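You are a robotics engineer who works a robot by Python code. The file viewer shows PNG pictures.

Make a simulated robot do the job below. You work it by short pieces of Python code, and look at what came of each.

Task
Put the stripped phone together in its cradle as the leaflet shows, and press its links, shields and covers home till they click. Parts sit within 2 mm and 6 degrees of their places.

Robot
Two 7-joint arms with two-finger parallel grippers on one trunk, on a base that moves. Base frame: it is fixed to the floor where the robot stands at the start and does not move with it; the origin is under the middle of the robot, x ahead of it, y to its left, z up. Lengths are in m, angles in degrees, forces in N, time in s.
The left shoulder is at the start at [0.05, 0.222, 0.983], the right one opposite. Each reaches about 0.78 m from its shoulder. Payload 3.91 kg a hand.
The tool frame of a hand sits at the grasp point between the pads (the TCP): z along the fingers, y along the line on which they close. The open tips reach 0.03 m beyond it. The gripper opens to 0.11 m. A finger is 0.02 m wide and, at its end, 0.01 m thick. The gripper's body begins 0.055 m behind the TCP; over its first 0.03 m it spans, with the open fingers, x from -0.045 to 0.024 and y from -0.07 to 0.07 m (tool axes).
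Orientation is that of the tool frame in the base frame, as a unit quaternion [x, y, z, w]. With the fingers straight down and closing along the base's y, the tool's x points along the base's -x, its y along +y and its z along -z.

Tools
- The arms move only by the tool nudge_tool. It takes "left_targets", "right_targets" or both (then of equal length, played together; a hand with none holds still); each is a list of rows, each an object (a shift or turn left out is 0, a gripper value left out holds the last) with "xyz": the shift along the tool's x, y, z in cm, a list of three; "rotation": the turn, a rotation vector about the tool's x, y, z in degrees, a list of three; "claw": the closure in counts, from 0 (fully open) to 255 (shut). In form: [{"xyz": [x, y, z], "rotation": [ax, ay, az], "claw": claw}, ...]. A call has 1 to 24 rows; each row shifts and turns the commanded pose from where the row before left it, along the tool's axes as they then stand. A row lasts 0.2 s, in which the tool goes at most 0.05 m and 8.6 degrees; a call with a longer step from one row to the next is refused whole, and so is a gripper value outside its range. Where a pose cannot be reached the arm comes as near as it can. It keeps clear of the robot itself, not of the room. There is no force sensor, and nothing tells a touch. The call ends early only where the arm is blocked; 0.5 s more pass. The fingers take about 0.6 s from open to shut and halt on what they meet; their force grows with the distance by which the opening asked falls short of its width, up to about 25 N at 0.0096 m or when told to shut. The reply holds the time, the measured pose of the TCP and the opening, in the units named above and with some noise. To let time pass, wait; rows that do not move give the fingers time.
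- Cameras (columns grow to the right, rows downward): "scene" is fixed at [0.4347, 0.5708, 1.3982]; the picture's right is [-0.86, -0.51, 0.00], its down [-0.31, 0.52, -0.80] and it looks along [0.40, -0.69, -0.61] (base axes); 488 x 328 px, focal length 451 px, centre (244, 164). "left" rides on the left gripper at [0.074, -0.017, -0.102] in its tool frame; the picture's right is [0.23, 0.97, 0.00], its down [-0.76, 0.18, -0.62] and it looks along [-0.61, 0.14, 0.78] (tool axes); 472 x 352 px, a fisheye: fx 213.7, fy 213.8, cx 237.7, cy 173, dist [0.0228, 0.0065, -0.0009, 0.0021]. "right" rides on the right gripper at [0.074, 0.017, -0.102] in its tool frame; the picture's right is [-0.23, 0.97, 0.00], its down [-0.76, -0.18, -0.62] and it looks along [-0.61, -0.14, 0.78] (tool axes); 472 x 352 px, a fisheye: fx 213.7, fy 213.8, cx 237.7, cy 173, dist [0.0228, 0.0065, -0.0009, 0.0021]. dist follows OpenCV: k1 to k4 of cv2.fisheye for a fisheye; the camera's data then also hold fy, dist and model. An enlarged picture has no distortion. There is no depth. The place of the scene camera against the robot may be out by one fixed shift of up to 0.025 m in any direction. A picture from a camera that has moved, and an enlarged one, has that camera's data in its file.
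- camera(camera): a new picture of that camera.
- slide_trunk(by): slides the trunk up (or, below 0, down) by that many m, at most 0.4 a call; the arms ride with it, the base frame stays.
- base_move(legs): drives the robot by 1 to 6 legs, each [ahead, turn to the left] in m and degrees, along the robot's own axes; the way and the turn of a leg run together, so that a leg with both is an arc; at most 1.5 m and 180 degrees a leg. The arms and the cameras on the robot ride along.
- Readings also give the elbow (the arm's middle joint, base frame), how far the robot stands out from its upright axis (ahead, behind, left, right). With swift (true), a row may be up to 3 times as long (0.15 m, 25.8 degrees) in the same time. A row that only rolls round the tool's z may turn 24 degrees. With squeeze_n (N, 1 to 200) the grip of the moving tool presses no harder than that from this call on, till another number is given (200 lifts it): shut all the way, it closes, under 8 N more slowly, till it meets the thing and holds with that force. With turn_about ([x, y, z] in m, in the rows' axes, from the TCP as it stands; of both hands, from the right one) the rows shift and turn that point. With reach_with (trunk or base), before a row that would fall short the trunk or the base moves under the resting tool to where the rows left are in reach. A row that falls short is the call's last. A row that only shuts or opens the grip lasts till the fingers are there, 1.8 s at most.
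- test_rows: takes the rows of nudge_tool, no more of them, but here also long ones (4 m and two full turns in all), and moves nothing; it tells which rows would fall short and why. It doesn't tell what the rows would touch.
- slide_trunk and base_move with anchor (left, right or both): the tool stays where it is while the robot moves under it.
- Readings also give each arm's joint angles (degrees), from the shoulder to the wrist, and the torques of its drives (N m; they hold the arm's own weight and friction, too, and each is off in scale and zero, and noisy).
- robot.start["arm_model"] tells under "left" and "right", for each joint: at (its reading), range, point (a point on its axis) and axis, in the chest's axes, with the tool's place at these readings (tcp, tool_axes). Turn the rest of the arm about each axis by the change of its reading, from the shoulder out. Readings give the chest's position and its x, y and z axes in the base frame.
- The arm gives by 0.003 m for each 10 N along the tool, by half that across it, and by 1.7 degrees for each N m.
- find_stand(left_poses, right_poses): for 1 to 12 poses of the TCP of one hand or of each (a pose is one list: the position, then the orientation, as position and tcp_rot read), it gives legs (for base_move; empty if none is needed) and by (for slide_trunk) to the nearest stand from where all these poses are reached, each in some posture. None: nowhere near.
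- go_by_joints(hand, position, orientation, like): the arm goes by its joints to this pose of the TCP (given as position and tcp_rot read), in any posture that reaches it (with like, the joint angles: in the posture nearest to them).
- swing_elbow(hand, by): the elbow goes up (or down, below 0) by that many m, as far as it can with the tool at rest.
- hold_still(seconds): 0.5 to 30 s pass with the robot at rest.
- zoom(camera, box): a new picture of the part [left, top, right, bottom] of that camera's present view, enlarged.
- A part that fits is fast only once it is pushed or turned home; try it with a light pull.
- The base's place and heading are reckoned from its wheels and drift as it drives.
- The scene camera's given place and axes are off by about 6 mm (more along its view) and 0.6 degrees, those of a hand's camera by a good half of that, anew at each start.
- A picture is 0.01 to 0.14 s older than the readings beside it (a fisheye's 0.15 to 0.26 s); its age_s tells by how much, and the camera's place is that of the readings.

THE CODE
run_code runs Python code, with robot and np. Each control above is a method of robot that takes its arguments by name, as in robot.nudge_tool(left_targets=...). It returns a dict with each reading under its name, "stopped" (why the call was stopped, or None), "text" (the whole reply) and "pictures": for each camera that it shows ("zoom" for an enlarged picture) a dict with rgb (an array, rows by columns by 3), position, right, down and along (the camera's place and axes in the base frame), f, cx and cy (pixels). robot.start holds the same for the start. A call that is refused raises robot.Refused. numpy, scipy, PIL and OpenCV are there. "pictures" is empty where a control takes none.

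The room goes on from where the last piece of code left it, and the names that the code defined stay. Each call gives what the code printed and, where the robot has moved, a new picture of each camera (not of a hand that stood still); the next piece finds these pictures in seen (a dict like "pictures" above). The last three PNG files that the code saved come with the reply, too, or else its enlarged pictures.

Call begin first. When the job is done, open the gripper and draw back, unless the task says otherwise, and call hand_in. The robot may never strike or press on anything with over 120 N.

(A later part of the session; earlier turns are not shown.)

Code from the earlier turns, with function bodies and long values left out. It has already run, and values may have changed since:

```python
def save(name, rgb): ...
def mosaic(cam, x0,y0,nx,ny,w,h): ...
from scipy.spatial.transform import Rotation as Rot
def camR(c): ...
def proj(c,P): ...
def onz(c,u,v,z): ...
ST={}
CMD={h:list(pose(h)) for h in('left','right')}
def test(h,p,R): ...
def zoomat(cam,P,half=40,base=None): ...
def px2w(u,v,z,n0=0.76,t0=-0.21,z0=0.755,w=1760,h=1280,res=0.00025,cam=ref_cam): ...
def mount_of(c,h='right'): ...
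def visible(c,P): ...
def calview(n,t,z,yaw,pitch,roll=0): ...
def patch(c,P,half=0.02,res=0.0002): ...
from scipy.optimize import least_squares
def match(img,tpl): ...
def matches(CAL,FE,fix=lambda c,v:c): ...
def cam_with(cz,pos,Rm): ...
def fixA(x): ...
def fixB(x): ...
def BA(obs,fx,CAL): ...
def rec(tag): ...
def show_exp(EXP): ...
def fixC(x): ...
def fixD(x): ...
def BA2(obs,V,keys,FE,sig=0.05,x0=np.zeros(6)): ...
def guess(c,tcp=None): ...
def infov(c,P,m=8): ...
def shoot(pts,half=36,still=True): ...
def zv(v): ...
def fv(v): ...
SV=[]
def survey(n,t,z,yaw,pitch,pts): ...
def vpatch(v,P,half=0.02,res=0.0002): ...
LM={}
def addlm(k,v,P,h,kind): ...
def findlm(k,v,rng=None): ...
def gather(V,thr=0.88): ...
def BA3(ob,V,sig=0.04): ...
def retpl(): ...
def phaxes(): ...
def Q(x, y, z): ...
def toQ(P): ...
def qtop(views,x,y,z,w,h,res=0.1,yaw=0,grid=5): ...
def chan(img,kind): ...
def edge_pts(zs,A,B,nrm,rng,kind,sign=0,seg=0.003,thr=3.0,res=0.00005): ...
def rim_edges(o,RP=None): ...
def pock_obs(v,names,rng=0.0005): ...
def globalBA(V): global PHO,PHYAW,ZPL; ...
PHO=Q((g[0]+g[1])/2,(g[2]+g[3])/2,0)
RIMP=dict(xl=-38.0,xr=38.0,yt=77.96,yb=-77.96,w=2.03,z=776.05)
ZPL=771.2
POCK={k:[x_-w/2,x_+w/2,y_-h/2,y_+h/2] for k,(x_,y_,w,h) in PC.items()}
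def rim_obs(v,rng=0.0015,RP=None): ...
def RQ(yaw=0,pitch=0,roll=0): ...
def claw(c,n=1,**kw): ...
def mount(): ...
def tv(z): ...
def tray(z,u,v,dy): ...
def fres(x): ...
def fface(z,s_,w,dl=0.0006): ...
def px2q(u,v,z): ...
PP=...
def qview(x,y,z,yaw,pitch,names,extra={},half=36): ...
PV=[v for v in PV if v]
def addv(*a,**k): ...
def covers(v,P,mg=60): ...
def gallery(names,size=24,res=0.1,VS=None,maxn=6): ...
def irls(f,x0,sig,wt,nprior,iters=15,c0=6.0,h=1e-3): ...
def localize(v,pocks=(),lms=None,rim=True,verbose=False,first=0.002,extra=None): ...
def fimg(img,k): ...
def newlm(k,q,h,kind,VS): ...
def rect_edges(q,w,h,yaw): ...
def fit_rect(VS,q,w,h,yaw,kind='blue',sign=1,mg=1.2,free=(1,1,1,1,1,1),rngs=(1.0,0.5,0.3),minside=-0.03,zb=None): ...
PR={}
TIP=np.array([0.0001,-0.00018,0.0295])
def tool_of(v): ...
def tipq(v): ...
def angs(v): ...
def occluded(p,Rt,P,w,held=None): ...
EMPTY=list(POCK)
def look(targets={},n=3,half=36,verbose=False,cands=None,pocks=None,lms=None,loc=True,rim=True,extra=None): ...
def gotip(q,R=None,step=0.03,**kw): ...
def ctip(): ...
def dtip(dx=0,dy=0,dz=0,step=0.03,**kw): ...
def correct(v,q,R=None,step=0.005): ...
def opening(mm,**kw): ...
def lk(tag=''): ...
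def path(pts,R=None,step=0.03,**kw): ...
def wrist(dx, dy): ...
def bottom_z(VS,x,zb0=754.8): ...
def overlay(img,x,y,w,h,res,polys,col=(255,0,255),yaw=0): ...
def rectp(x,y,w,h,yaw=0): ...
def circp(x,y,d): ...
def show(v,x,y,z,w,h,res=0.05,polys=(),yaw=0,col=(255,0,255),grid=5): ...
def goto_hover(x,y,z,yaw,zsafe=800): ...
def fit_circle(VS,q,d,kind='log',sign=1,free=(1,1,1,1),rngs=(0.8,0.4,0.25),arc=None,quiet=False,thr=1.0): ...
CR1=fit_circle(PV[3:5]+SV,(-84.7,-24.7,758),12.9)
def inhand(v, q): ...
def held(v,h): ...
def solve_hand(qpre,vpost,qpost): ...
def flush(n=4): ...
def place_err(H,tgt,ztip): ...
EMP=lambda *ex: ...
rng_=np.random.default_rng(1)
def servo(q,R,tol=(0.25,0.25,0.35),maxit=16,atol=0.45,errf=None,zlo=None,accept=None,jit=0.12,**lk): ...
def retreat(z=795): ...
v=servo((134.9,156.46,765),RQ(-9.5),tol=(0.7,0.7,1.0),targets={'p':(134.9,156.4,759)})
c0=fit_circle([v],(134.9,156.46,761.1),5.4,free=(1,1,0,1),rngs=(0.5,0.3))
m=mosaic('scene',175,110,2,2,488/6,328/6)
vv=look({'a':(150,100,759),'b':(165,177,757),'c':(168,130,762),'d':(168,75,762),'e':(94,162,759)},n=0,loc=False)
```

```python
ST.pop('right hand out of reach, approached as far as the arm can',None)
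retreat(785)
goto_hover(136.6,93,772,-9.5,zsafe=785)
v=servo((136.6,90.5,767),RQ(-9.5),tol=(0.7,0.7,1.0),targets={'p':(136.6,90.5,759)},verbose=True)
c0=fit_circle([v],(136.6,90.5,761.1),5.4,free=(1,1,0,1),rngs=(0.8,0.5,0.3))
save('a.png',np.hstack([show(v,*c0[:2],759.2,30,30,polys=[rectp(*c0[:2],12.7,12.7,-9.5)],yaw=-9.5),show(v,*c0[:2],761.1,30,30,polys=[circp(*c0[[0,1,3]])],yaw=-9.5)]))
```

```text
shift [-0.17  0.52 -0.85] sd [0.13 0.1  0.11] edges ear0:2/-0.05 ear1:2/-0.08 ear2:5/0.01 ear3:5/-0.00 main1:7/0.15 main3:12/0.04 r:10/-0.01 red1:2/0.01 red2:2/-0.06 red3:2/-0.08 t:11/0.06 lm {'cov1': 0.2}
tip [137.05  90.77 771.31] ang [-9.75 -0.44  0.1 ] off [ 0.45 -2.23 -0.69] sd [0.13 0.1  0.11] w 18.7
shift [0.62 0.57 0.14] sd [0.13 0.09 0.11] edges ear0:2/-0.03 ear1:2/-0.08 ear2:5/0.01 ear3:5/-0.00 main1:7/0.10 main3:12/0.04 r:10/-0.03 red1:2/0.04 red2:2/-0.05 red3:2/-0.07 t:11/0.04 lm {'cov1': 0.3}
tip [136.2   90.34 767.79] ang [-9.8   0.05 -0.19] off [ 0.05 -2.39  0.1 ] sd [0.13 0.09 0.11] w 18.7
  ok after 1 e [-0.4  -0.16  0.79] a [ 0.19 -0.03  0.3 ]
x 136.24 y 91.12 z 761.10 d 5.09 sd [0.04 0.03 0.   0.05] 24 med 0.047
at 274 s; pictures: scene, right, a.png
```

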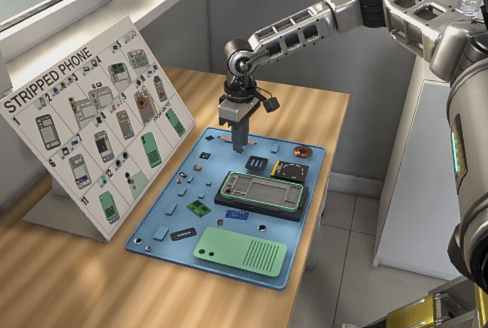

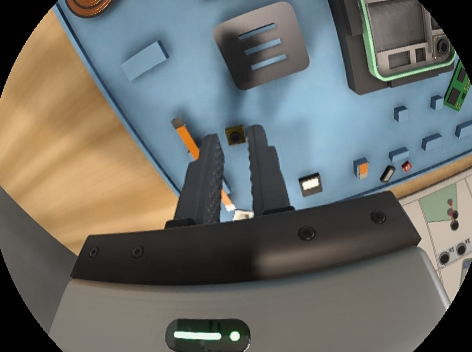

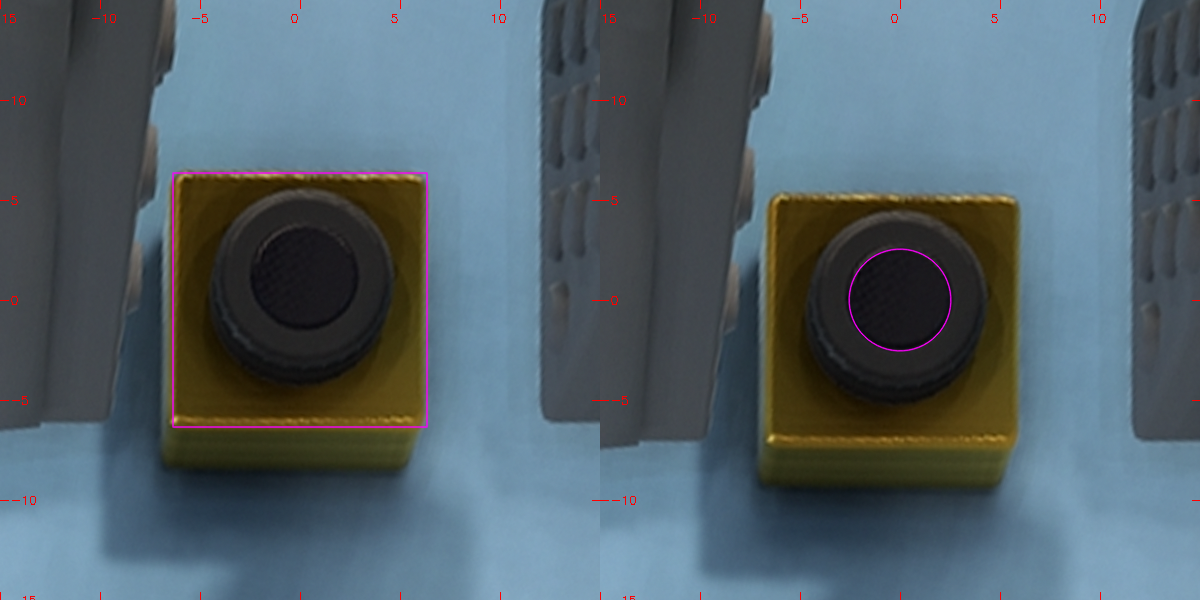

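```python
def grab(v,q,yaw,ztip,meas,sq=4,tol=(0.6,0.6,0.3),**lk):
    lk.setdefault('targets',{'p':None})
    gotip(v['ctip']+np.array([q[0],q[1],ztip+0.3])-v['tip'],step=0.002)
    v0=servo((q[0],q[1],ztip),RQ(yaw),tol=tol,**lk); c0=meas(v0)
    r=claw(255,squeeze_n=sq); print('width',r['right_width'])
    v1=look(**lk); c1=meas(v1)
    H=solve_hand(c0[:3],v1,c1[:3]); print('H',(H-TIP)*1000,'direct',(inhand(v1,c1[:3])-TIP)*1000)
    return v0,v1,c0,c1,H
def carry(x,y,z,yaw,zsafe=795):
    dtip(dz=6,step=0.003); gotip((*ctip()[:2],zsafe),step=0.01)
    R=RQ(yaw); tx=test('right',Q(x,y,zsafe)-R.apply(TIP),R)
    if 'every row' not in tx: raise RuntimeError(tx)
    gotip((x,y,zsafe),R,step=0.015,rstep=4); gotip((x,y,z),step=0.006)
m2=lambda v,q=(136.24,91.12,761.1): fit_circle([v],q,5.1,free=(1,1,0,0),rngs=(0.8,0.4,0.25))
v0,v1,c0,c1,H=grab(v,(136.24,91.12),-9.5,757.4,m2)
carry(-24,48.5,783,0)
v2=look({'p':None},pocks=EMP('cam2')); pr=held(v2,H); print('pred',pr); c2=m2(v2,pr)
save('a.png',np.hstack([show(v1,*c0[:2],759.2,30,30,polys=[rectp(*c0[:2],12.7,12.7,-9.5)],yaw=-9.5),show(v2,*pr[:2],pr[2]-1.87,30,30,polys=[rectp(*pr[:2],12.7,12.7,v2['ang'][0])])]))
```

```text
tip [136.62  91.35 756.7 ] ang [-9.74  0.06 -0.18] off [ 0.43 -2.16 -0.9 ] sd [0.12 0.09 0.1 ] w 18.7
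tip [135.64  91.11 756.68] ang [-9.21  0.06 -0.16] off [-0.17 -2.17 -1.62] sd [0.11 0.09 0.1 ] w 18.7
tip [136.55  91.48 757.71] ang [-9.18  0.22  0.3 ] off [ 0.26 -1.8  -1.16] sd [0.11 0.09 0.1 ] w 18.7
tip [136.56  91.49 757.71] ang [-9.19  0.22  0.3 ] off [ 0.58 -1.57 -0.82] sd [0.11 0.09 0.1 ] w 18.7
tip [136.    90.54 757.77] ang [-9.72  0.02 -0.25] off [ 0.13 -2.4  -0.67] sd [0.11 0.09 0.1 ] w 18.7
tip [136.03  90.53 757.76] ang [-9.73  0.02 -0.24] off [-0.03 -2.78 -0.57] sd [0.11 0.09 0.1 ] w 18.7
tip [136.94  90.99 757.62] ang [-9.66  0.04 -0.19] off [ 0.84 -2.46 -0.63] sd [0.1  0.09 0.1 ] w 18.7
tip [136.21  91.39 757.68] ang [-9.67 -0.05 -0.16] off [ 0.47 -1.96 -0.57] sd [0.1  0.09 0.1 ] w 18.7
  ok after 7 e [-0.03  0.27  0.28] a [0.15 0.06 0.17]
x 136.19 y 91.38 z 761.10 d 5.10 sd [0.04 0.04 0.   0.  ] 24 med 0.061
width 0.0126
tip [136.24  91.41 757.96] ang [-9.29 -0.04 -0.27] off [ 0.5  -1.94 -0.29] sd [0.1  0.09 0.1 ] w 12.6
x 136.24 y 91.55 z 761.10 d 5.10 sd [0.04 0.03 0.   0.  ] 24 med 0.047
H [ 0.034   0.056  -3.4539] direct [-0.1452  0.0114 -3.146 ]
tip [-23.29  46.83 781.98] ang [-0.65 -0.07 -0.24] off [ 0.71 -1.67 -1.02] sd [0.11 0.1  0.09] w 12.6
pred [-23.3561  46.7962 785.4319]
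x -23.34 y 46.80 z 785.43 d 5.10 sd [0.04 0.04 0.   0.  ] 22 med 0.055
at 298 s; pictures: scene, right, a.png
```

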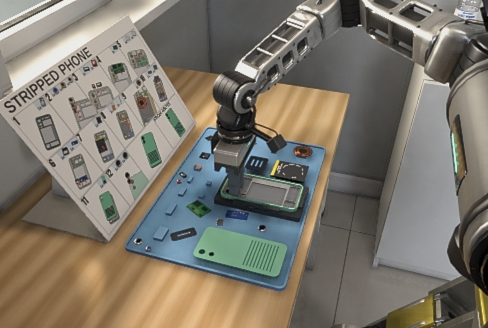

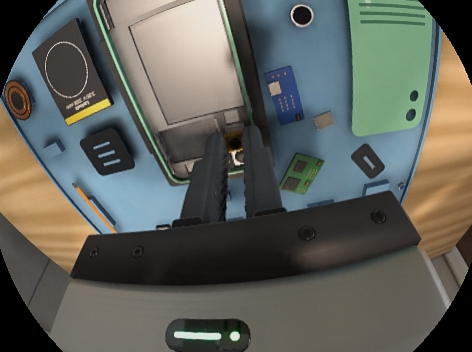

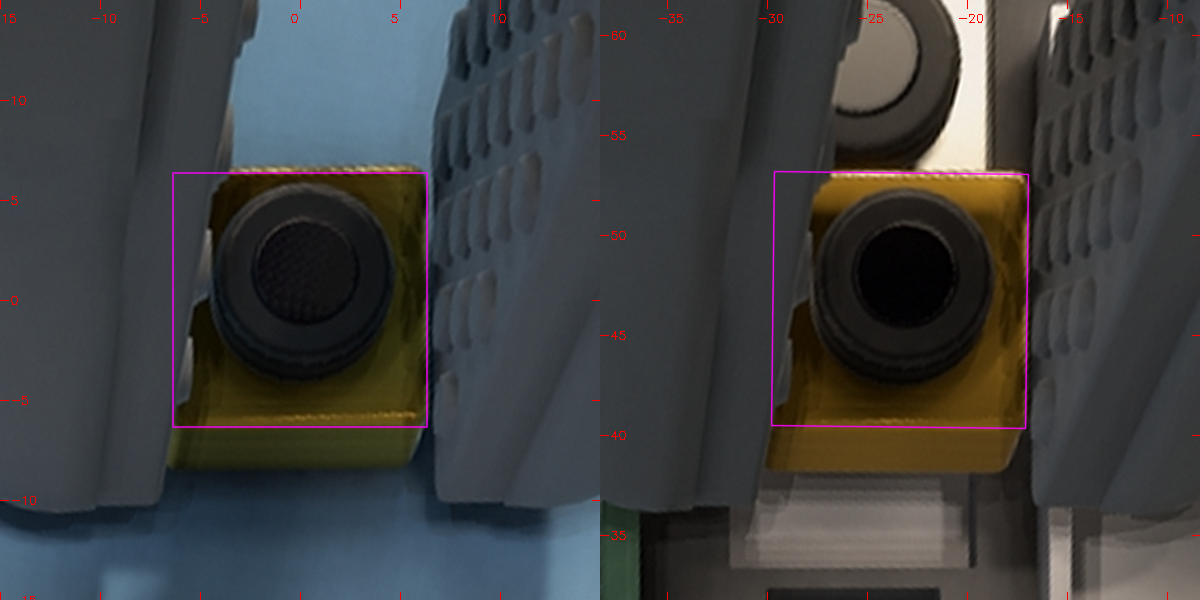

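```python
def aim(v,H,tgt,ztip,yaw,tol=(0.2,0.2,0.6),maxit=24,**lk):
    ef=place_err(H,tgt,ztip); gotip(v['ctip']-ef(v)+[0,0,0.5],step=0.002)
    lk.setdefault('targets',{'p':None}); lk.setdefault('n',2)
    return servo((0,0,0),RQ(yaw),tol=tol,errf=ef,maxit=maxit,**lk)
v=aim(v2,H,(-24,46),777.0,0,pocks=EMP('cam2'))
pr=held(v,H); c2=m2(v,pr)
save('a.png',np.hstack([show(v,-24,46,pr[2]-1.87,26,26,polys=[rectp(-24,46,13.5,13.5)]),show(v,-24,46,pr[2]-6.67,26,26,polys=[rectp(-24,46,13.5,13.5)])]))
```

```text
tip [-23.82  45.78 777.99] ang [-0.64 -0.15 -0.23] off [ 0.82 -1.92 -0.53] sd [0.11 0.1  0.11] w 12.6
tip [-24.06  44.7  776.68] ang [ 0.51 -0.08  0.06] off [ 0.69 -3.27 -0.86] sd [0.18 0.14 0.27] w 12.6
tip [-24.67  47.16 778.89] ang [ 0.51 -0.09  0.08] off [-0.01 -1.73  1.1 ] sd [0.13 0.13 0.16] w 12.6
tip [-23.14  46.12 777.  ] ang [-0.2  -0.01 -0.01] off [ 1.09 -1.98  0.16] sd [0.13 0.12 0.15] w 12.6
tip [-24.25  45.79 776.98] ang [-0.07  0.02  0.07] off [ 0.58 -2.44 -0.06] sd [0.12 0.1  0.12] w 12.6
tip [-24.2   45.79 777.01] ang [-0.09  0.02  0.07] off [ 0.29 -2.58 -0.03] sd [0.12 0.1  0.12] w 12.6
tip [-23.93  45.87 776.87] ang [-0.16  0.02  0.06] off [ 0.51 -2.56 -0.16] sd [0.14 0.13 0.21] w 12.6
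  ok after 6 e [ 0.01 -0.17 -0.13] a [-0.06 -0.03  0.16]
x -23.94 y 45.83 z 780.32 d 5.10 sd [0.04 0.04 0.   0.  ] 21 med 0.058
at 311 s; pictures: scene, right, a.png
```

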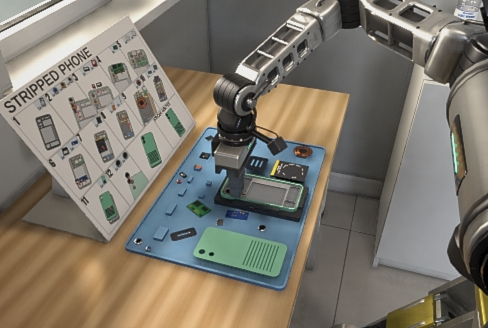

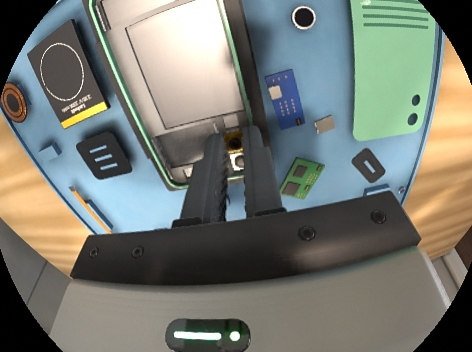

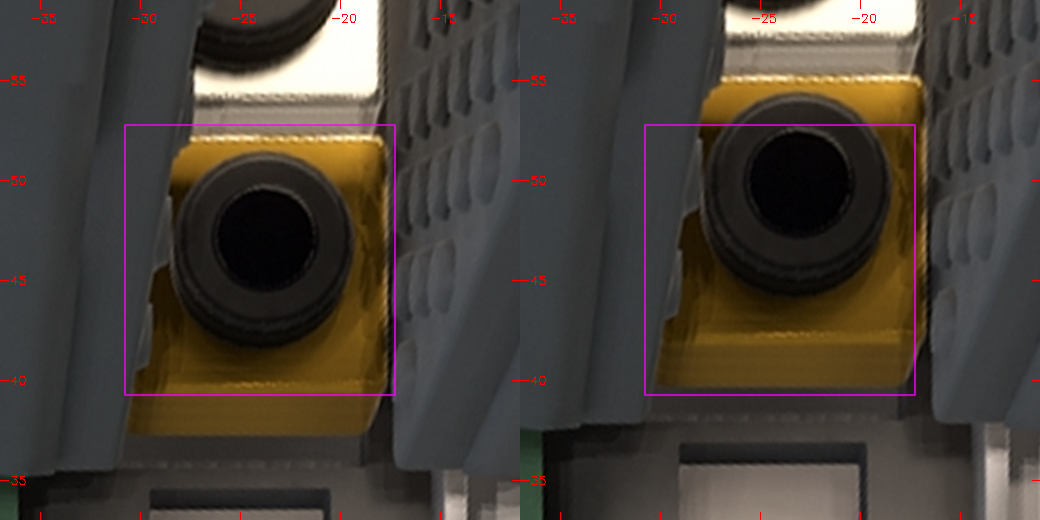

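```python
def confirm_release(H,tgt,ztip,op,tol=0.25,**lk):
    lk.setdefault('targets',{'p':None}); lk.setdefault('n',4)
    v=look(verbose=True,**lk); e=place_err(H,tgt,ztip)(v); print('e',e)
    if np.all(np.abs(e[:2])<=tol):
        opening(op); v=look(**lk); print('released'); return v
    print('NOT released'); return v
v=confirm_release(H,(-24,46),777,16.5,pocks=EMP('cam2'))
c3=m2(v,(-24,46,775.9))
save('a.png',np.hstack([show(v,-24,46,771.2,26,26,polys=[rectp(-24,46,13.5,13.5)]),show(v,-24,46,774.0,26,26,polys=[rectp(-24,46,13.5,13.5)])]))
```

```text
shift [-0.1  -0.37 -0.23] sd [0.1  0.12 0.06] edges bat1:23/0.09 bat3:12/-0.06 blue0:2/-0.12 blue2:2/-0.12 blue3:2/-0.03 main2:8/0.02 main3:2/0.08 r:37/-0.03 lm {'groove': 0.07}
tip [-24.01  45.71 777.05] ang [-0.15  0.01  0.08] off [ 0.44 -2.72  0.02] sd [0.1  0.12 0.06] w 12.6
e [-0.0632 -0.3228  0.053 ]
NOT released
x -24.03 y 45.49 z 775.90 d 5.10 sd [0.06 0.05 0.   0.  ] 13 med 0.061
at 312 s; pictures: scene, a.png
```

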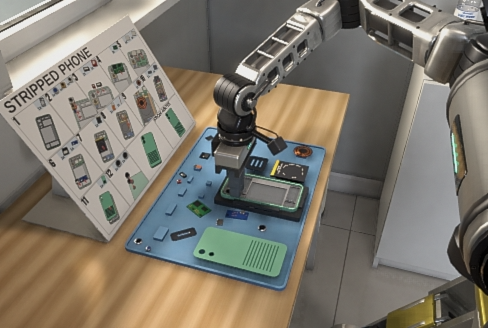

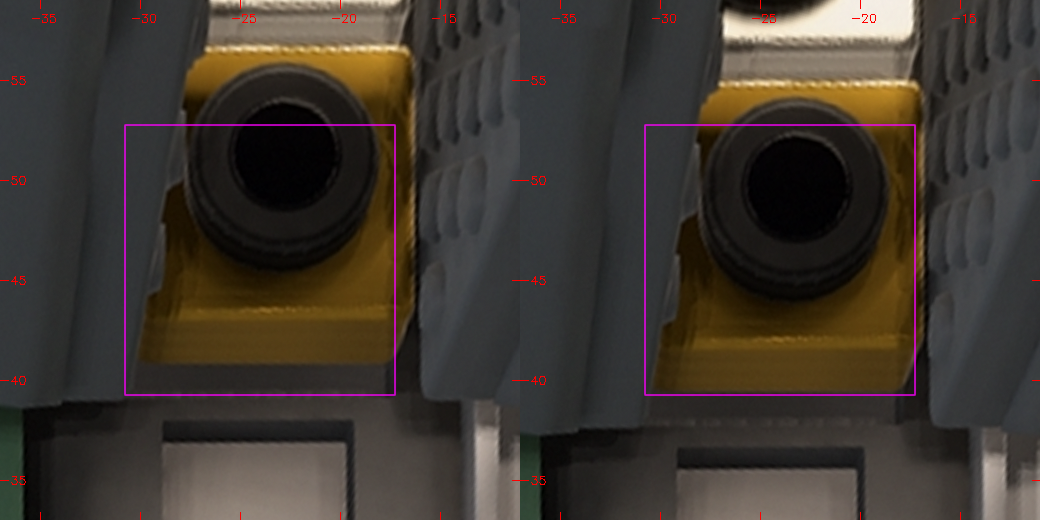

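```python
def rim_obs(v,rng=0.0015,RP=None):
    RP=RP or RIMP; zs=zv(v); rt,up=phaxes(); ob=[]
    for nm,kind,ax,sg,val in rim_edges(v['o'],RP):
        A,B=(Q(val,-66,RP['z']),Q(val,66,RP['z'])) if ax==0 else (Q(-26,val,RP['z']),Q(26,val,RP['z']))
        for Pq,s,g in edge_pts(zs,A,B,(rt if ax==0 else up)*sg,rng,'green',-1 if kind=='out' else 1,thr=2):
            d=v['R'].T@(Pq-v['o']); ob.append((nm,kind,ax,sg,d/np.linalg.norm(d),s,g,toQ(Pq),val))
    return ob
def localize(v,pocks=(),lms=None,rim=True,verbose=False,first=0.002,extra=None):
    og,Rg=guess(v['c'],v['pose'][0]); rt,up=phaxes(); AX=np.array([rt,up])
    for it,rng in enumerate((first,0.0007,0.0004)):
        L=[];Pn=[]; p,Rt=tool_of(v); tp=p+Rt@TIP
        if rim:
            for o in rim_obs(v,rng): L.append((o[2],o[8],RIMP['z'],o[4],o[0]))
        if extra: L+=extra(v,rng)
        if it>0:
            for nm,j,ax,sg,d,s,g in pock_obs(v,pocks,min(rng,0.0005)): L.append((ax,POCK[nm][j],ZPL,d,nm+str(j)))
        for k in (LM if lms is None else lms):
            r=findlm(k,v,20 if it==0 else 8)
            if r and r[1]>0.88: Pn.append((LM[k]['P'],r[0],k))
        nms=[l[4] for l in L]; wt=np.array([min(1,np.sqrt(4/nms.count(n))) for n in nms]); near=lambda X:1/np.sqrt(0.4+(np.linalg.norm((X-tp)[...,:2],axis=-1)/0.06)**2)
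        if L:
            A=np.array([l[0] for l in L]);Vv=np.array([l[1] for l in L]);Zz=np.array([l[2] for l in L])/1000;D=np.array([l[3] for l in L])
            dd=D@v['R'].T; wt=wt*near(v['o']+dd*((Zz-v['o'][2])/dd[:,2])[:,None])
        wp=np.repeat([near(P) for P,_,_ in Pn],3)
        def res(x,full=True):
            o=og+x[:3]/1000; R=Rot.from_rotvec(x[3:]/1000).as_matrix()@Rg; ee=np.zeros(0); e=np.zeros(0)
            if L:
                dd=D@R.T; X=o+dd*((Zz-o[2])/dd[:,2])[:,None]; ee=np.einsum('ij,ij->i',X-PHO,AX[A])*1000-Vv
            if Pn: e=np.concatenate([np.cross(P-o,R@d)*1000 for P,d,_ in Pn])
            if not full: return ee,e
            return np.r_[ee,e,x[:3]/0.6,np.degrees(x[3:]/1000)/[0.04,0.04,0.07]]
        x0=np.r_[v['o']-og,Rot.from_matrix(v['R']@Rg.T).as_rotvec()]*1000
        x,cov=irls(res,x0,np.r_[np.full(len(L),0.1),np.full(3*len(Pn),0.07)],np.r_[wt,wp],6,c0=20 if it==0 else 4)
        v['o']=og+x[:3]/1000; v['R']=Rot.from_rotvec(x[3:]/1000).as_matrix()@Rg
    ee,e=res(x,False); r_=tp-v['o']; J=np.hstack([np.eye(3),-np.array([[0,-r_[2],r_[1]],[r_[2],0,-r_[0]],[-r_[1],r_[0],0]])]); B=np.array([rt,up,[0,0,1]])@J
    v['sd']=np.sqrt(np.diag(B@cov@B.T))
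    v['info']='shift %s edges %s lm %s'%(np.round(x[:3],2),' '.join('%s:%d/%.2f'%(n,nms.count(n),np.median(ee[np.array(nms)==n])) for n in sorted(set(nms))),{k:round(float(np.linalg.norm(e[3*i:3*i+3])),2) for i,(_,_,k) in enumerate(Pn)})
    if verbose: print(v['info'])
    return v
localize(v,pocks=EMP('cam2'),lms=[],verbose=True); v['tip']=tipq(v); print(place_err(H,(-24,46),777)(v),v['sd'])
TG={'p':None,'l':(-34,10,776),'r':(30,25,776),'r2':(20,-45,772)}
v=look(TG,n=0,pocks=EMP('cam2'),lms=[],verbose=True); print(place_err(H,(-24,46),777)(v))
```

```text
shift [ 0.09 -0.35 -0.43] edges bat1:24/0.07 bat3:12/-0.00 blue0:2/-0.01 blue2:2/-0.05 blue3:2/0.02 main2:8/0.04 main3:2/0.03 r:37/-0.04 red0:1/0.01 sub3:1/0.18 lm {}
[ 0.0814 -0.1683 -0.1593] [0.0496 0.0633 0.1416]
shift [ 0.05 -0.32 -0.34] edges bat1:18/0.04 bat3:14/-0.01 blue0:2/-0.02 blue2:2/-0.06 blue3:2/0.02 main2:10/0.01 main3:2/0.04 r:34/-0.02 red0:2/-0.01 sub1:6/0.14 sub3:8/0.08 lm {}
tip [-23.88  45.82 776.93] ang [-0.26  0.02  0.08] off [ 0.57 -2.61 -0.1 ] sd [0.04 0.05 0.11] w 12.6
[ 0.0713 -0.2123 -0.0674]
at 312 s; pictures: scene, 1369_zoom.png, 1370_zoom.png, 1371_zoom.png
```

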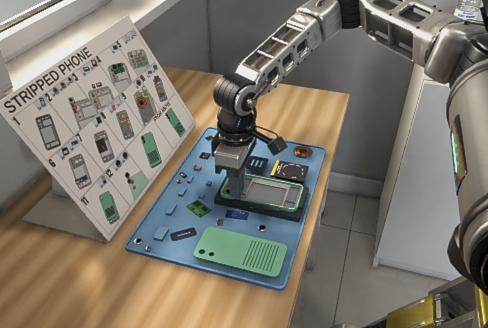

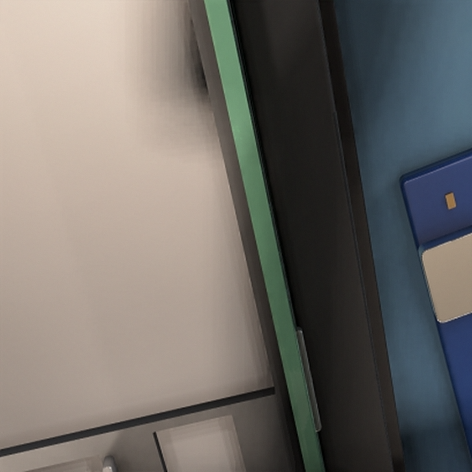

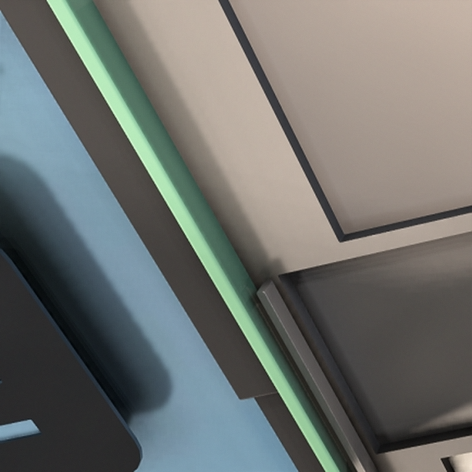

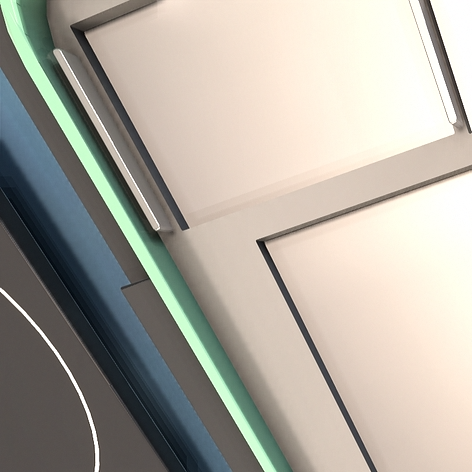

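```python
def rim_edges(o,RP=None):
    RP=RP or RIMP; q=toQ(o); E=[]
    for nm,ax,sg,val in (('l',0,-1,RP['xl']),('r',0,1,RP['xr']),('t',1,1,RP['yt']),('b',1,-1,RP['yb'])):
        side=(q[ax]-val)*sg
        if side<-1: E.append((nm,'out',ax,sg,val))
        else: E.append((nm,'in',ax,sg,val-sg*RP['w']))
    return E
opening(16.5)
v=look(TG,n=0,pocks=EMP('cam2'),lms=[],verbose=True)
c3=m2(v,(-24,46,775.9))
save('a.png',np.hstack([show(v,-24,46,771.2,26,26,polys=[rectp(-24,46,13.5,13.5)]),show(v,-24,46,774.0,26,26,polys=[rectp(-24,46,13.5,13.5)])]))
```

```text
shift [-0.02 -0.31 -0.37] edges bat1:18/0.05 bat3:14/0.01 blue0:1/-0.05 blue2:2/-0.05 blue3:2/0.02 l:15/-0.01 main2:9/-0.01 main3:1/-0.03 r:34/0.01 red0:2/-0.03 sub1:6/0.15 sub3:8/0.12 lm {}
tip [-23.49  45.95 776.92] ang [-0.22  0.01  0.07] off [ 0.96 -2.48 -0.11] sd [0.04 0.05 0.11] w 16.7
x -24.22 y 45.68 z 775.90 d 5.10 sd [0.04 0.04 0.   0.  ] 22 med 0.062
at 313 s; pictures: scene, right, a.png
```

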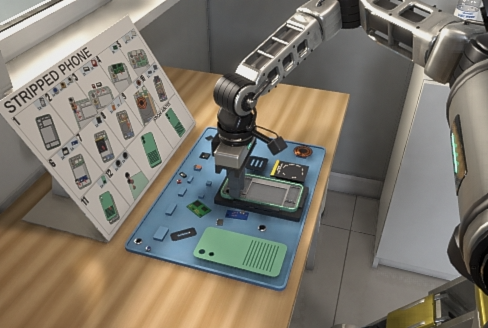

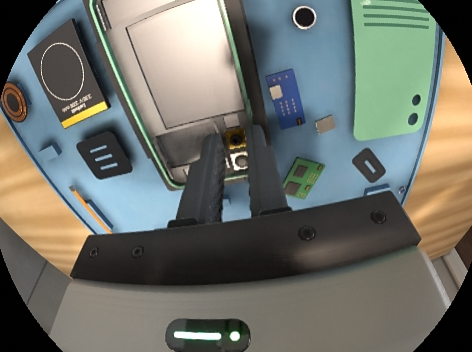

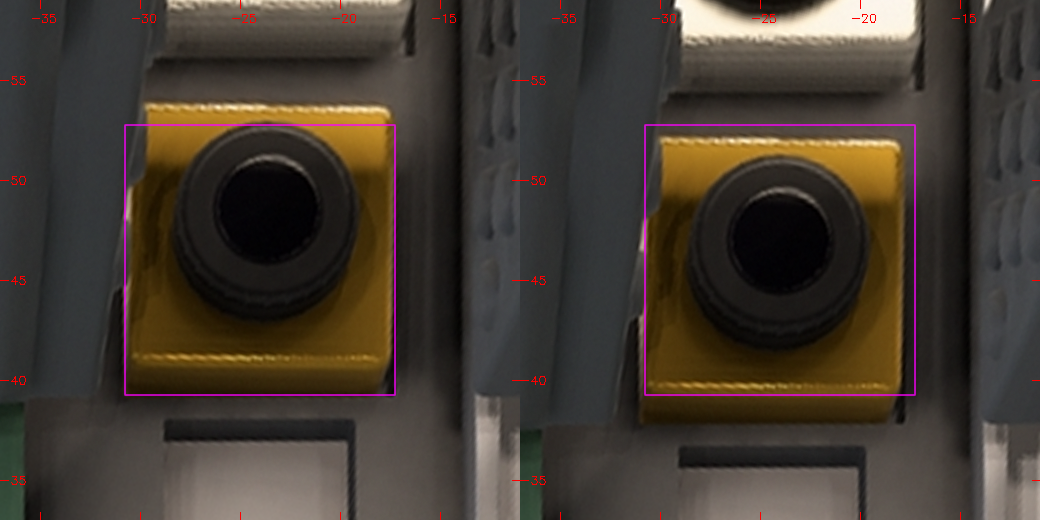

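```python
EMPTY.remove('cam2')
retreat(800); opening(0)
gotip((-70,150,810),RQ(0,10))
va=look({'b':(-196,156,759),'r':(-186,181,758),'c':(-143,111,755),'g':(-70,110,757),'p':(-30,66,776),'p2':(25,60,776),'bl':(-150,160,760)},n=0,verbose=True)
gotip((-150,100,810),RQ(0,0))
vb=look({'b':(-196,156,759),'r':(-186,181,758),'c':(-143,111,755),'g':(-70,110,757),'p':(-30,66,776),'bb':(-65,35,757),'h':(-175,55,762)},n=0,verbose=True)
FL=[va,vb,PV[1],PV[2]]
CB=fit_circle(FL,(-196.6,155.8,759),6.9,'rb')
CR2=fit_circle(FL,(-186.4,181.4,758.2),10.8)
PR['cov2']=fit_rect(FL+[PV[3]],PR['cov2'][:3],*PR['cov2'][3:],mg=6)
PP['blue']=CB[:3]; PP['ring2']=CR2[:3]
save('a.png',gallery(['blue','ring2'],30,0.07,VS=FL,maxn=4))
```

```text
shift [-1.04  0.93  0.4 ] edges bat1:3/0.08 bat3:4/-0.08 blue0:2/-0.06 blue1:2/0.00 blue2:1/-0.14 blue3:2/-0.07 ear1:2/-0.12 ear2:5/0.03 ear3:4/0.13 l:11/-0.10 main1:9/0.03 main2:14/-0.06 main3:6/-0.03 r:17/0.06 red0:2/-0.18 red1:2/-0.13 red2:2/-0.12 red3:2/-0.01 t:17/0.02 lm {'gb': 0.07, 'bb': 0.2, 'cov2': 0.28}
tip [-68.64 146.67 808.98] ang [-0.03  9.9  -0.14] off [ 1.36 -3.33 -1.02] sd [0.08 0.06 0.14] w 0.1
shift [-0.71  0.7  -0.13] edges blue0:2/-0.01 blue1:2/0.00 blue2:2/-0.11 ear0:2/-0.03 ear1:2/-0.02 ear2:5/0.06 ear3:5/0.06 l:14/-0.09 main2:3/-0.09 main3:14/0.02 red0:2/0.03 red1:2/-0.08 red2:2/-0.00 red3:2/-0.01 t:17/0.11 lm {'gb': 0.15, 'bb': 0.1}
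tip [-149.78   97.6   808.44] ang [-0.1  -0.36 -0.23] off [ 0.22 -2.4  -1.56] sd [0.17 0.13 0.21] w 0.1
x -196.64 y 155.92 z 758.87 d 6.93 sd [0.02 0.03 0.06 0.03] 94 med 0.068
x -186.33 y 181.60 z 758.30 d 10.78 sd [0.02 0.04 0.06 0.03] 93 med 0.074
x -143.57 y 111.48 z 754.88 w 48.44 h 21.96 yaw -50.77 sd [0.03 0.03 0.15 0.13 0.09 0.11] n [15  8 18 60] med 0.043
at 319 s; pictures: scene, right, a.png
```

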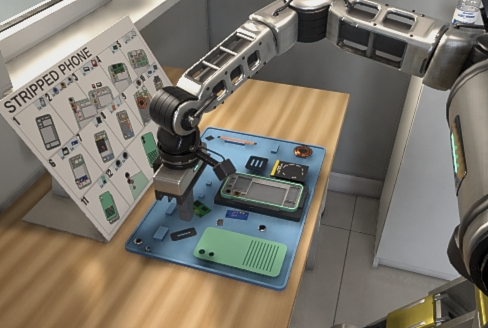

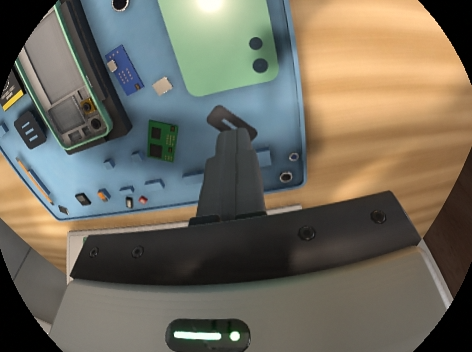

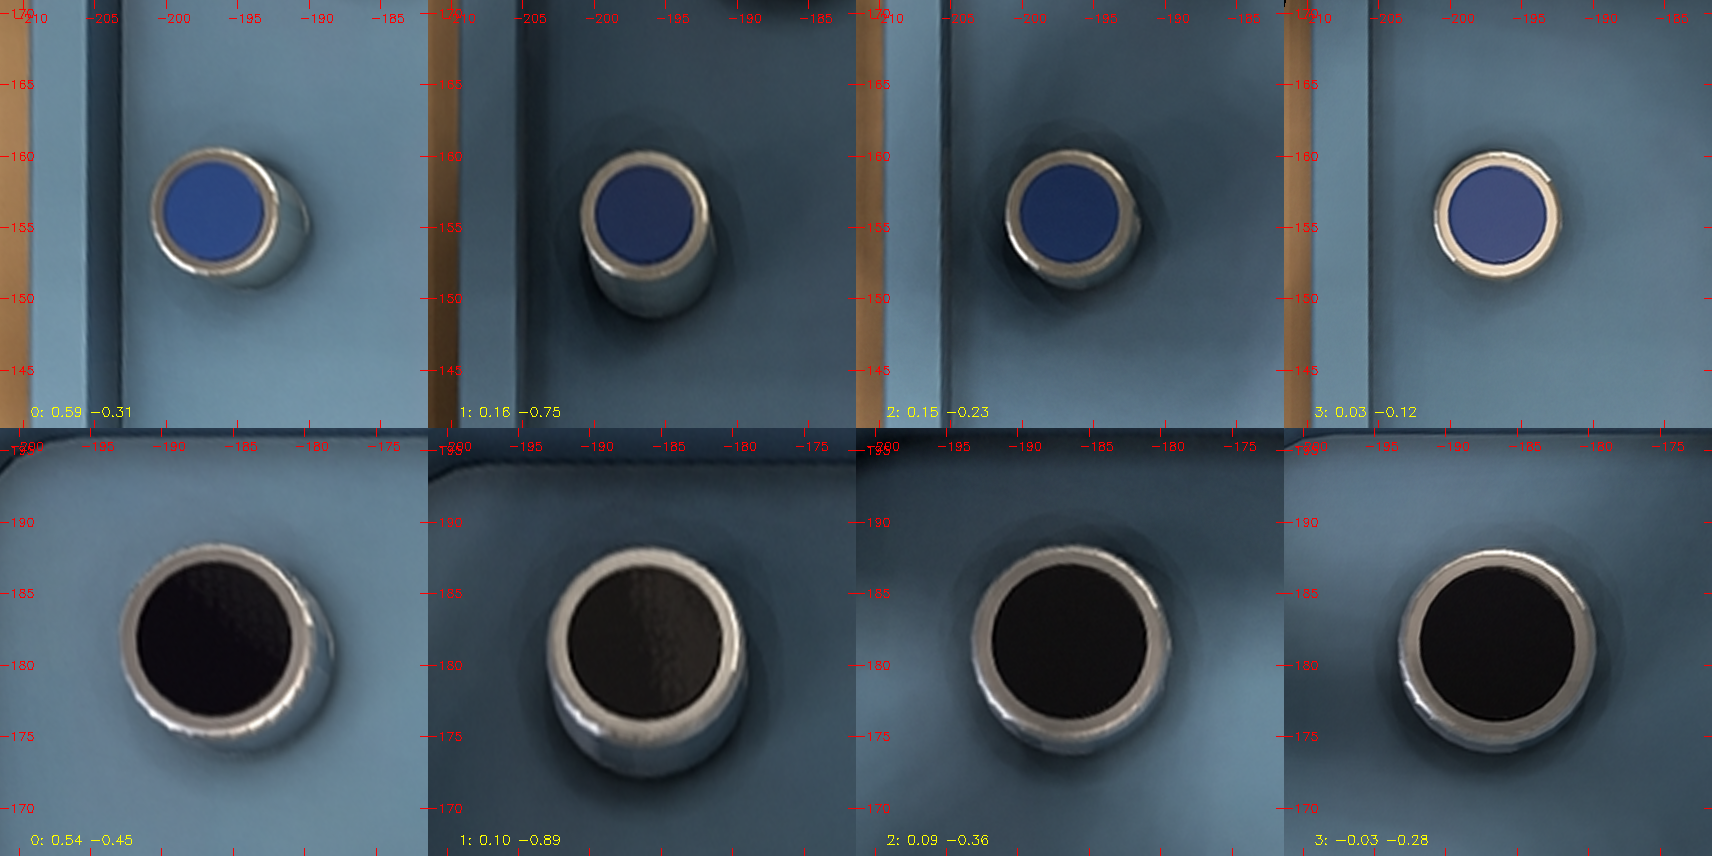

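```python
newlm('ring2',CR2[:3],40,'lum',FL)
newlm('blue',CB[:3],22,'link',FL)
print(fit_circle(FL+PV[3:5]+SV,(-177,63.5,762.3),11.8,'green'),fit_circle(FL+PV[3:5]+SV,(-177,45.5,762.3),9.8,'green'))
opening(15)
goto_hover(-194,156,770,-90)
print(ST['right_joint angles'])
v=servo((-194,155.9,765),RQ(-90),tol=(0.7,0.7,1.0),targets={'p':(-196.6,155.9,759),'r':CR2[:3],'c':(-150,112,755),'h':(-177,60,762)},n=0,verbose=True)
save('a.png',show(v,-190,160,758.87,50,60,0.07,polys=[circp(*CB[[0,1,3]]),circp(*CR2[[0,1,3]])]))
```

```text
ring2 [-186.3   181.33  759.38] [0.08 0.08] [0.98, 0.9]
blue [-196.58  156.01  758.94] [0.11 0.07 0.15 0.17] [0.98, 0.96, 0.95, 0.96]
x -178.29 y 60.00 z 762.16 d 12.16 sd [0.02 0.02 0.06 0.03] 80 med 0.047
x -178.25 y 42.05 z 762.02 d 10.02 sd [0.02 0.02 0.05 0.03] 89 med 0.077
[-178.289    59.9958  762.1628   12.1638] [-178.2477   42.0489  762.0166   10.0162]
[92.2, 3.0, -116.5, 56.5, -72.9, 69.6, -39.3]
shift [-0.31 -0.66  0.34] edges  lm {'blue': 0.0}
tip [-193.2   152.89  768.98] ang [-90.22  -0.06   0.01] off [ 0.8  -3.11 -1.02] sd [0.27 0.07 0.53] w 15.1
shift [-1.9  -0.07  0.07] edges  lm {'blue': 0.01}
tip [-193.73  156.5   765.49] ang [-90.13  -0.04   0.13] off [ 1.07 -2.51 -0.53] sd [0.28 0.09 0.53] w 15.1
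  ok after 1 e [0.27 0.6  0.49] a [0.01 0.14 0.12]
at 327 s; pictures: scene, right, a.png
```

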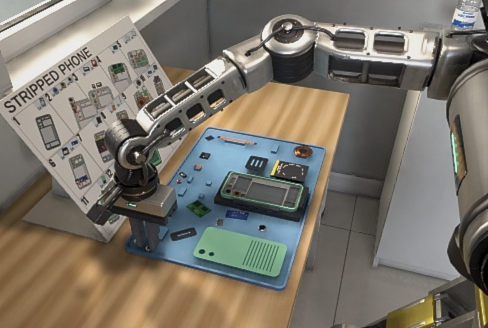

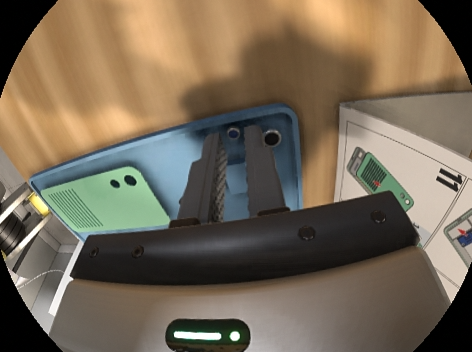

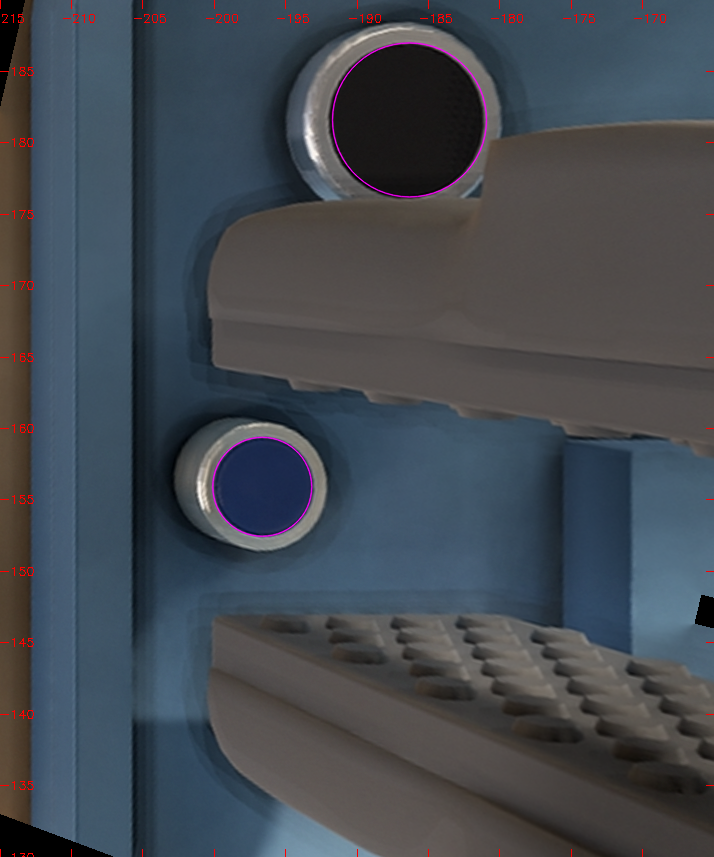

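```python
_findlm=findlm
def findlm(k,v,rng=None):
    L=LM[k]
    if 'circ' not in L: return _findlm(k,v,rng)
    d,kind,sign=L['circ']; q=toQ(L['P'])
    if not covers(v,L['P'],40): return None
    import io,contextlib
    with contextlib.redirect_stdout(io.StringIO()) as f:
        x=fit_circle([v],q,d,kind,sign,free=(1,1,0,0),rngs=(1.5,0.6,0.3) if (rng or 20)>10 else (0.6,0.3),thr=1.5)
    s=f.getvalue()
    if 'few' in s: return None
    n=int(s.split(']')[-1].split()[0]); med=float(s.split()[-1])
    if n<13 or med>0.15: return None
    dd=v['R'].T@(Q(*x[:3])-v['o']); return dd/np.linalg.norm(dd),0.99
LM['ring2']=dict(P=Q(*CR2[:3]),circ=(CR2[3],'log',1))
LM['blue']=dict(P=Q(*CB[:3]),circ=(CB[3],'rb',1))
LM['ring1']=dict(P=Q(*CR1[:3]),circ=(CR1[3],'log',1))
LM['h1']=dict(P=Q(-178.29,60.0,762.12),circ=(12.15,'green',1))
LM['h2']=dict(P=Q(-178.25,42.05,762.08),circ=(10.05,'green',1))
opening(13.5)
TB=dict(targets={'p':(-193,165,759),'h':(-178,52,762)},n=0,lms=['ring2','blue','h1','h2'],verbose=True)
v=look(**TB)
mb=lambda v,q=CB[:3]: fit_circle([v],q,6.93,'rb',free=(1,1,0,0))
gotip(v['ctip']+np.array([-194,155.9,760.5])-v['tip'],step=0.002)
v=servo((-194,155.9,760.3),RQ(-90),tol=(0.5,0.5,0.7),**TB)
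```

```text
shift [-1.82 -0.03  0.02] edges  lm {'ring2': 0.04, 'blue': 0.04, 'h1': 0.24, 'h2': 0.24}
tip [-193.78  156.53  765.37] ang [-90.16  -0.03   0.14] off [ 1.02 -2.48 -0.65] sd [0.1  0.04 0.18] w 13.1
shift [-0.62 -0.3  -0.37] edges  lm {'ring2': 0.05, 'blue': 0.05, 'h1': 0.07, 'h2': 0.08}
tip [-194.1   156.28  760.47] ang [-90.25  -0.01   0.13] off [ 0.91 -2.1  -0.68] sd [0.09 0.04 0.15] w 13.1
  ok after 0 e [-0.1   0.38  0.17] a [-0.02  0.13  0.25]
at 331 s; pictures: scene, right, 1429_zoom.png, 1434_zoom.png, 1435_zoom.png
```

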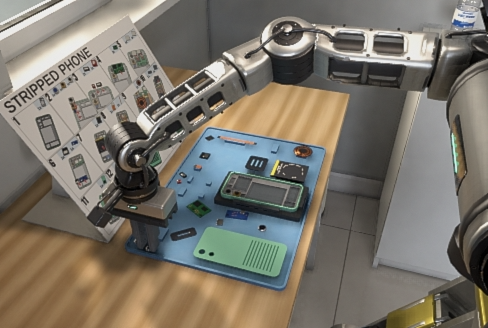

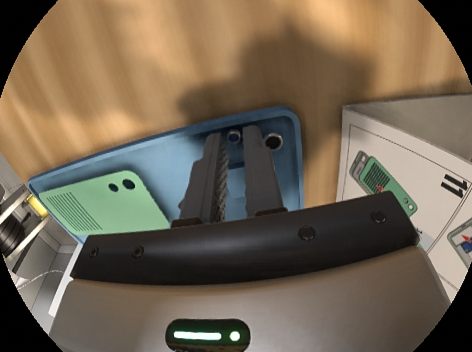

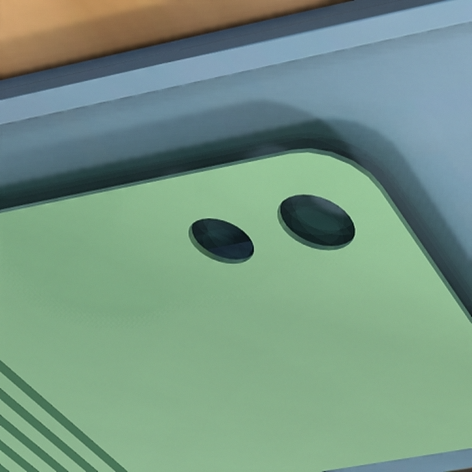

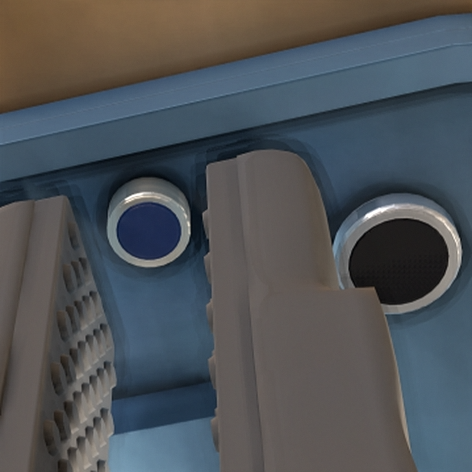

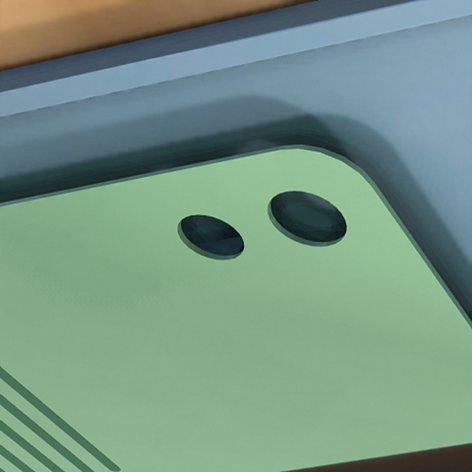

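```python
TB['lms']=['ring2','h1','h2']; TB['verbose']=False
v0,v1,c0,c1,H=grab(v,(-194,155.9),-90,756.9,mb,tol=(0.6,0.7,0.45),**TB)
LM.pop('blue')
carry(45,117,765,0)
v2=look({'p':None}); pr=held(v2,H); print('pred',pr); c2=mb(v2,pr)
save('a.png',show(v2,*pr,24,24,polys=[circp(*pr[:2],8.8)]))
```

```text
tip [-193.85  155.32  756.99] ang [-90.23  -0.09   0.11] off [ 1.07 -2.68 -0.9 ] sd [0.1  0.05 0.15] w 13.1
  ok after 0 e [ 0.15 -0.58  0.09] a [0.06 0.13 0.23]
x -196.69 y 156.07 z 758.87 d 6.93 sd [0.03 0.03 0.   0.  ] 24 med 0.021
width 0.0082
tip [-193.84  155.32  756.98] ang [-90.22  -0.09   0.11] off [ 1.07 -2.68 -0.91] sd [0.1  0.05 0.15] w 8.9
x -195.96 y 155.24 z 758.87 d 6.93 sd [0.04 0.03 0.   0.  ] 24 med 0.043
H [ 2.8506  0.1045 -3.2173] direct [ 2.1117 -0.0864 -1.8923]
tip [ 46.27 114.51 763.83] ang [-0.4  -0.27 -0.12] off [ 1.27 -2.49 -1.17] sd [0.07 0.06 0.17] w 8.9
pred [ 46.1364 111.6447 767.0332]
x 46.12 y 111.71 z 767.03 d 6.93 sd [0.04 0.03 0.   0.  ] 22 med 0.017
at 343 s; pictures: scene, right, a.png
```

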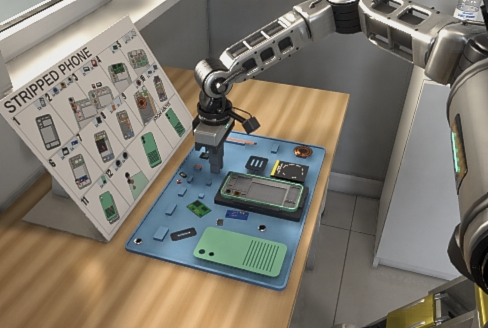

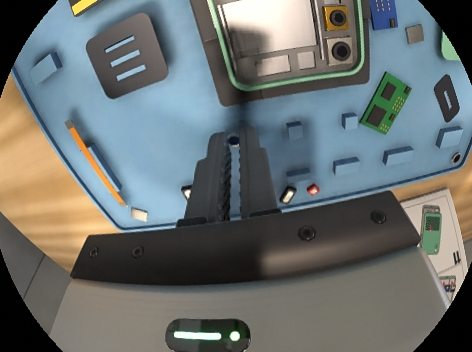

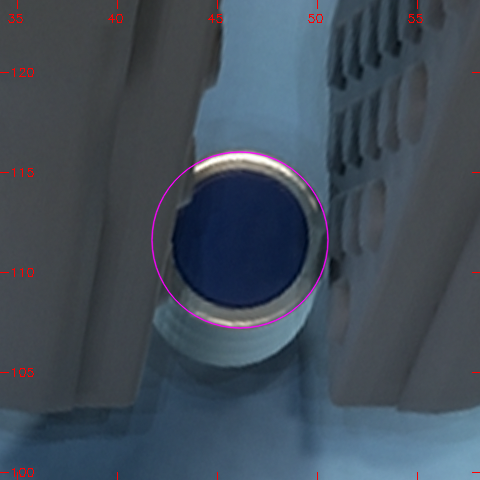

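```python
sc0=robot.camera(camera='scene')['pictures']['scene']
pts=[(LM['coil']['P'],1128,186),(LM['ring1']['P'],884,645),(LM['ring2']['P'],140,725),(LM['h1']['P'],522,790),(LM['h2']['P'],579,804),(LM['bb']['P'],718,563),(LM['gb']['P'],492,548),(Q(45,160,762.4),497,278),(Q(93.7,158,759),549,210)]
def f(x):
    c=cam_with(sc0,np.array(sc0['position'])+x[:3]/1000,Rot.from_rotvec(x[3:]/1000).as_matrix()@camR(sc0))
    return np.concatenate([(proj(c,P)[0]-[115+u/6,120+v/6])*6 for P,u,v in pts])
s=least_squares(f,np.ones(6)); print(s.x,np.round(s.fun,1))
SO=np.array(sc0['position'])+s.x[:3]/1000; SR=Rot.from_rotvec(s.x[3:]/1000).as_matrix()@camR(sc0)
def slook(qs,half=40.6):
    cg=cam_with(sc0,SO,SR); return dict(c=sc0,o=SO,R=SR,zs={i:zoomat('scene',Q(*q),half,cg) for i,q in enumerate(qs)})
def covers(v,P,mg=60):
    for z in zv(v):
        if (P-z['position'])@z['along']>0.02:
            u,w=proj(z,P)[0]; H_,W_=z['rgb'].shape[:2]
            if mg<u<W_-mg and mg<w<H_-mg: return True
    return False
gotip((45,117,800),step=0.01); gotip((-10,40,800),RQ(-72),step=0.015,rstep=4); gotip((-10,40,785),step=0.01)
sv=slook([(0,40,775),(0,-40,775),(-70,70,757),(-170,50,762),(-85,-20,758),(150,-40,762),(-186,170,758),(60,150,760)])
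save('a.png',sv['zs'][0]['rgb'])
save('b.png',qtop(zv(sv),0,0,776.05,90,170,0.15))
```

```text
[ -8.621   -5.3323 -23.9962   6.8099  11.206   -0.1998] [ 0.3 -1.2  1.8 -0.1  1.  -2.5  0.9 -0.3  1.   0.3 -2.6  0.3 -3.6  3.4 -0.5 -0.2  1.8  0.4]
at 349 s; pictures: scene, right, a.png, b.png
```

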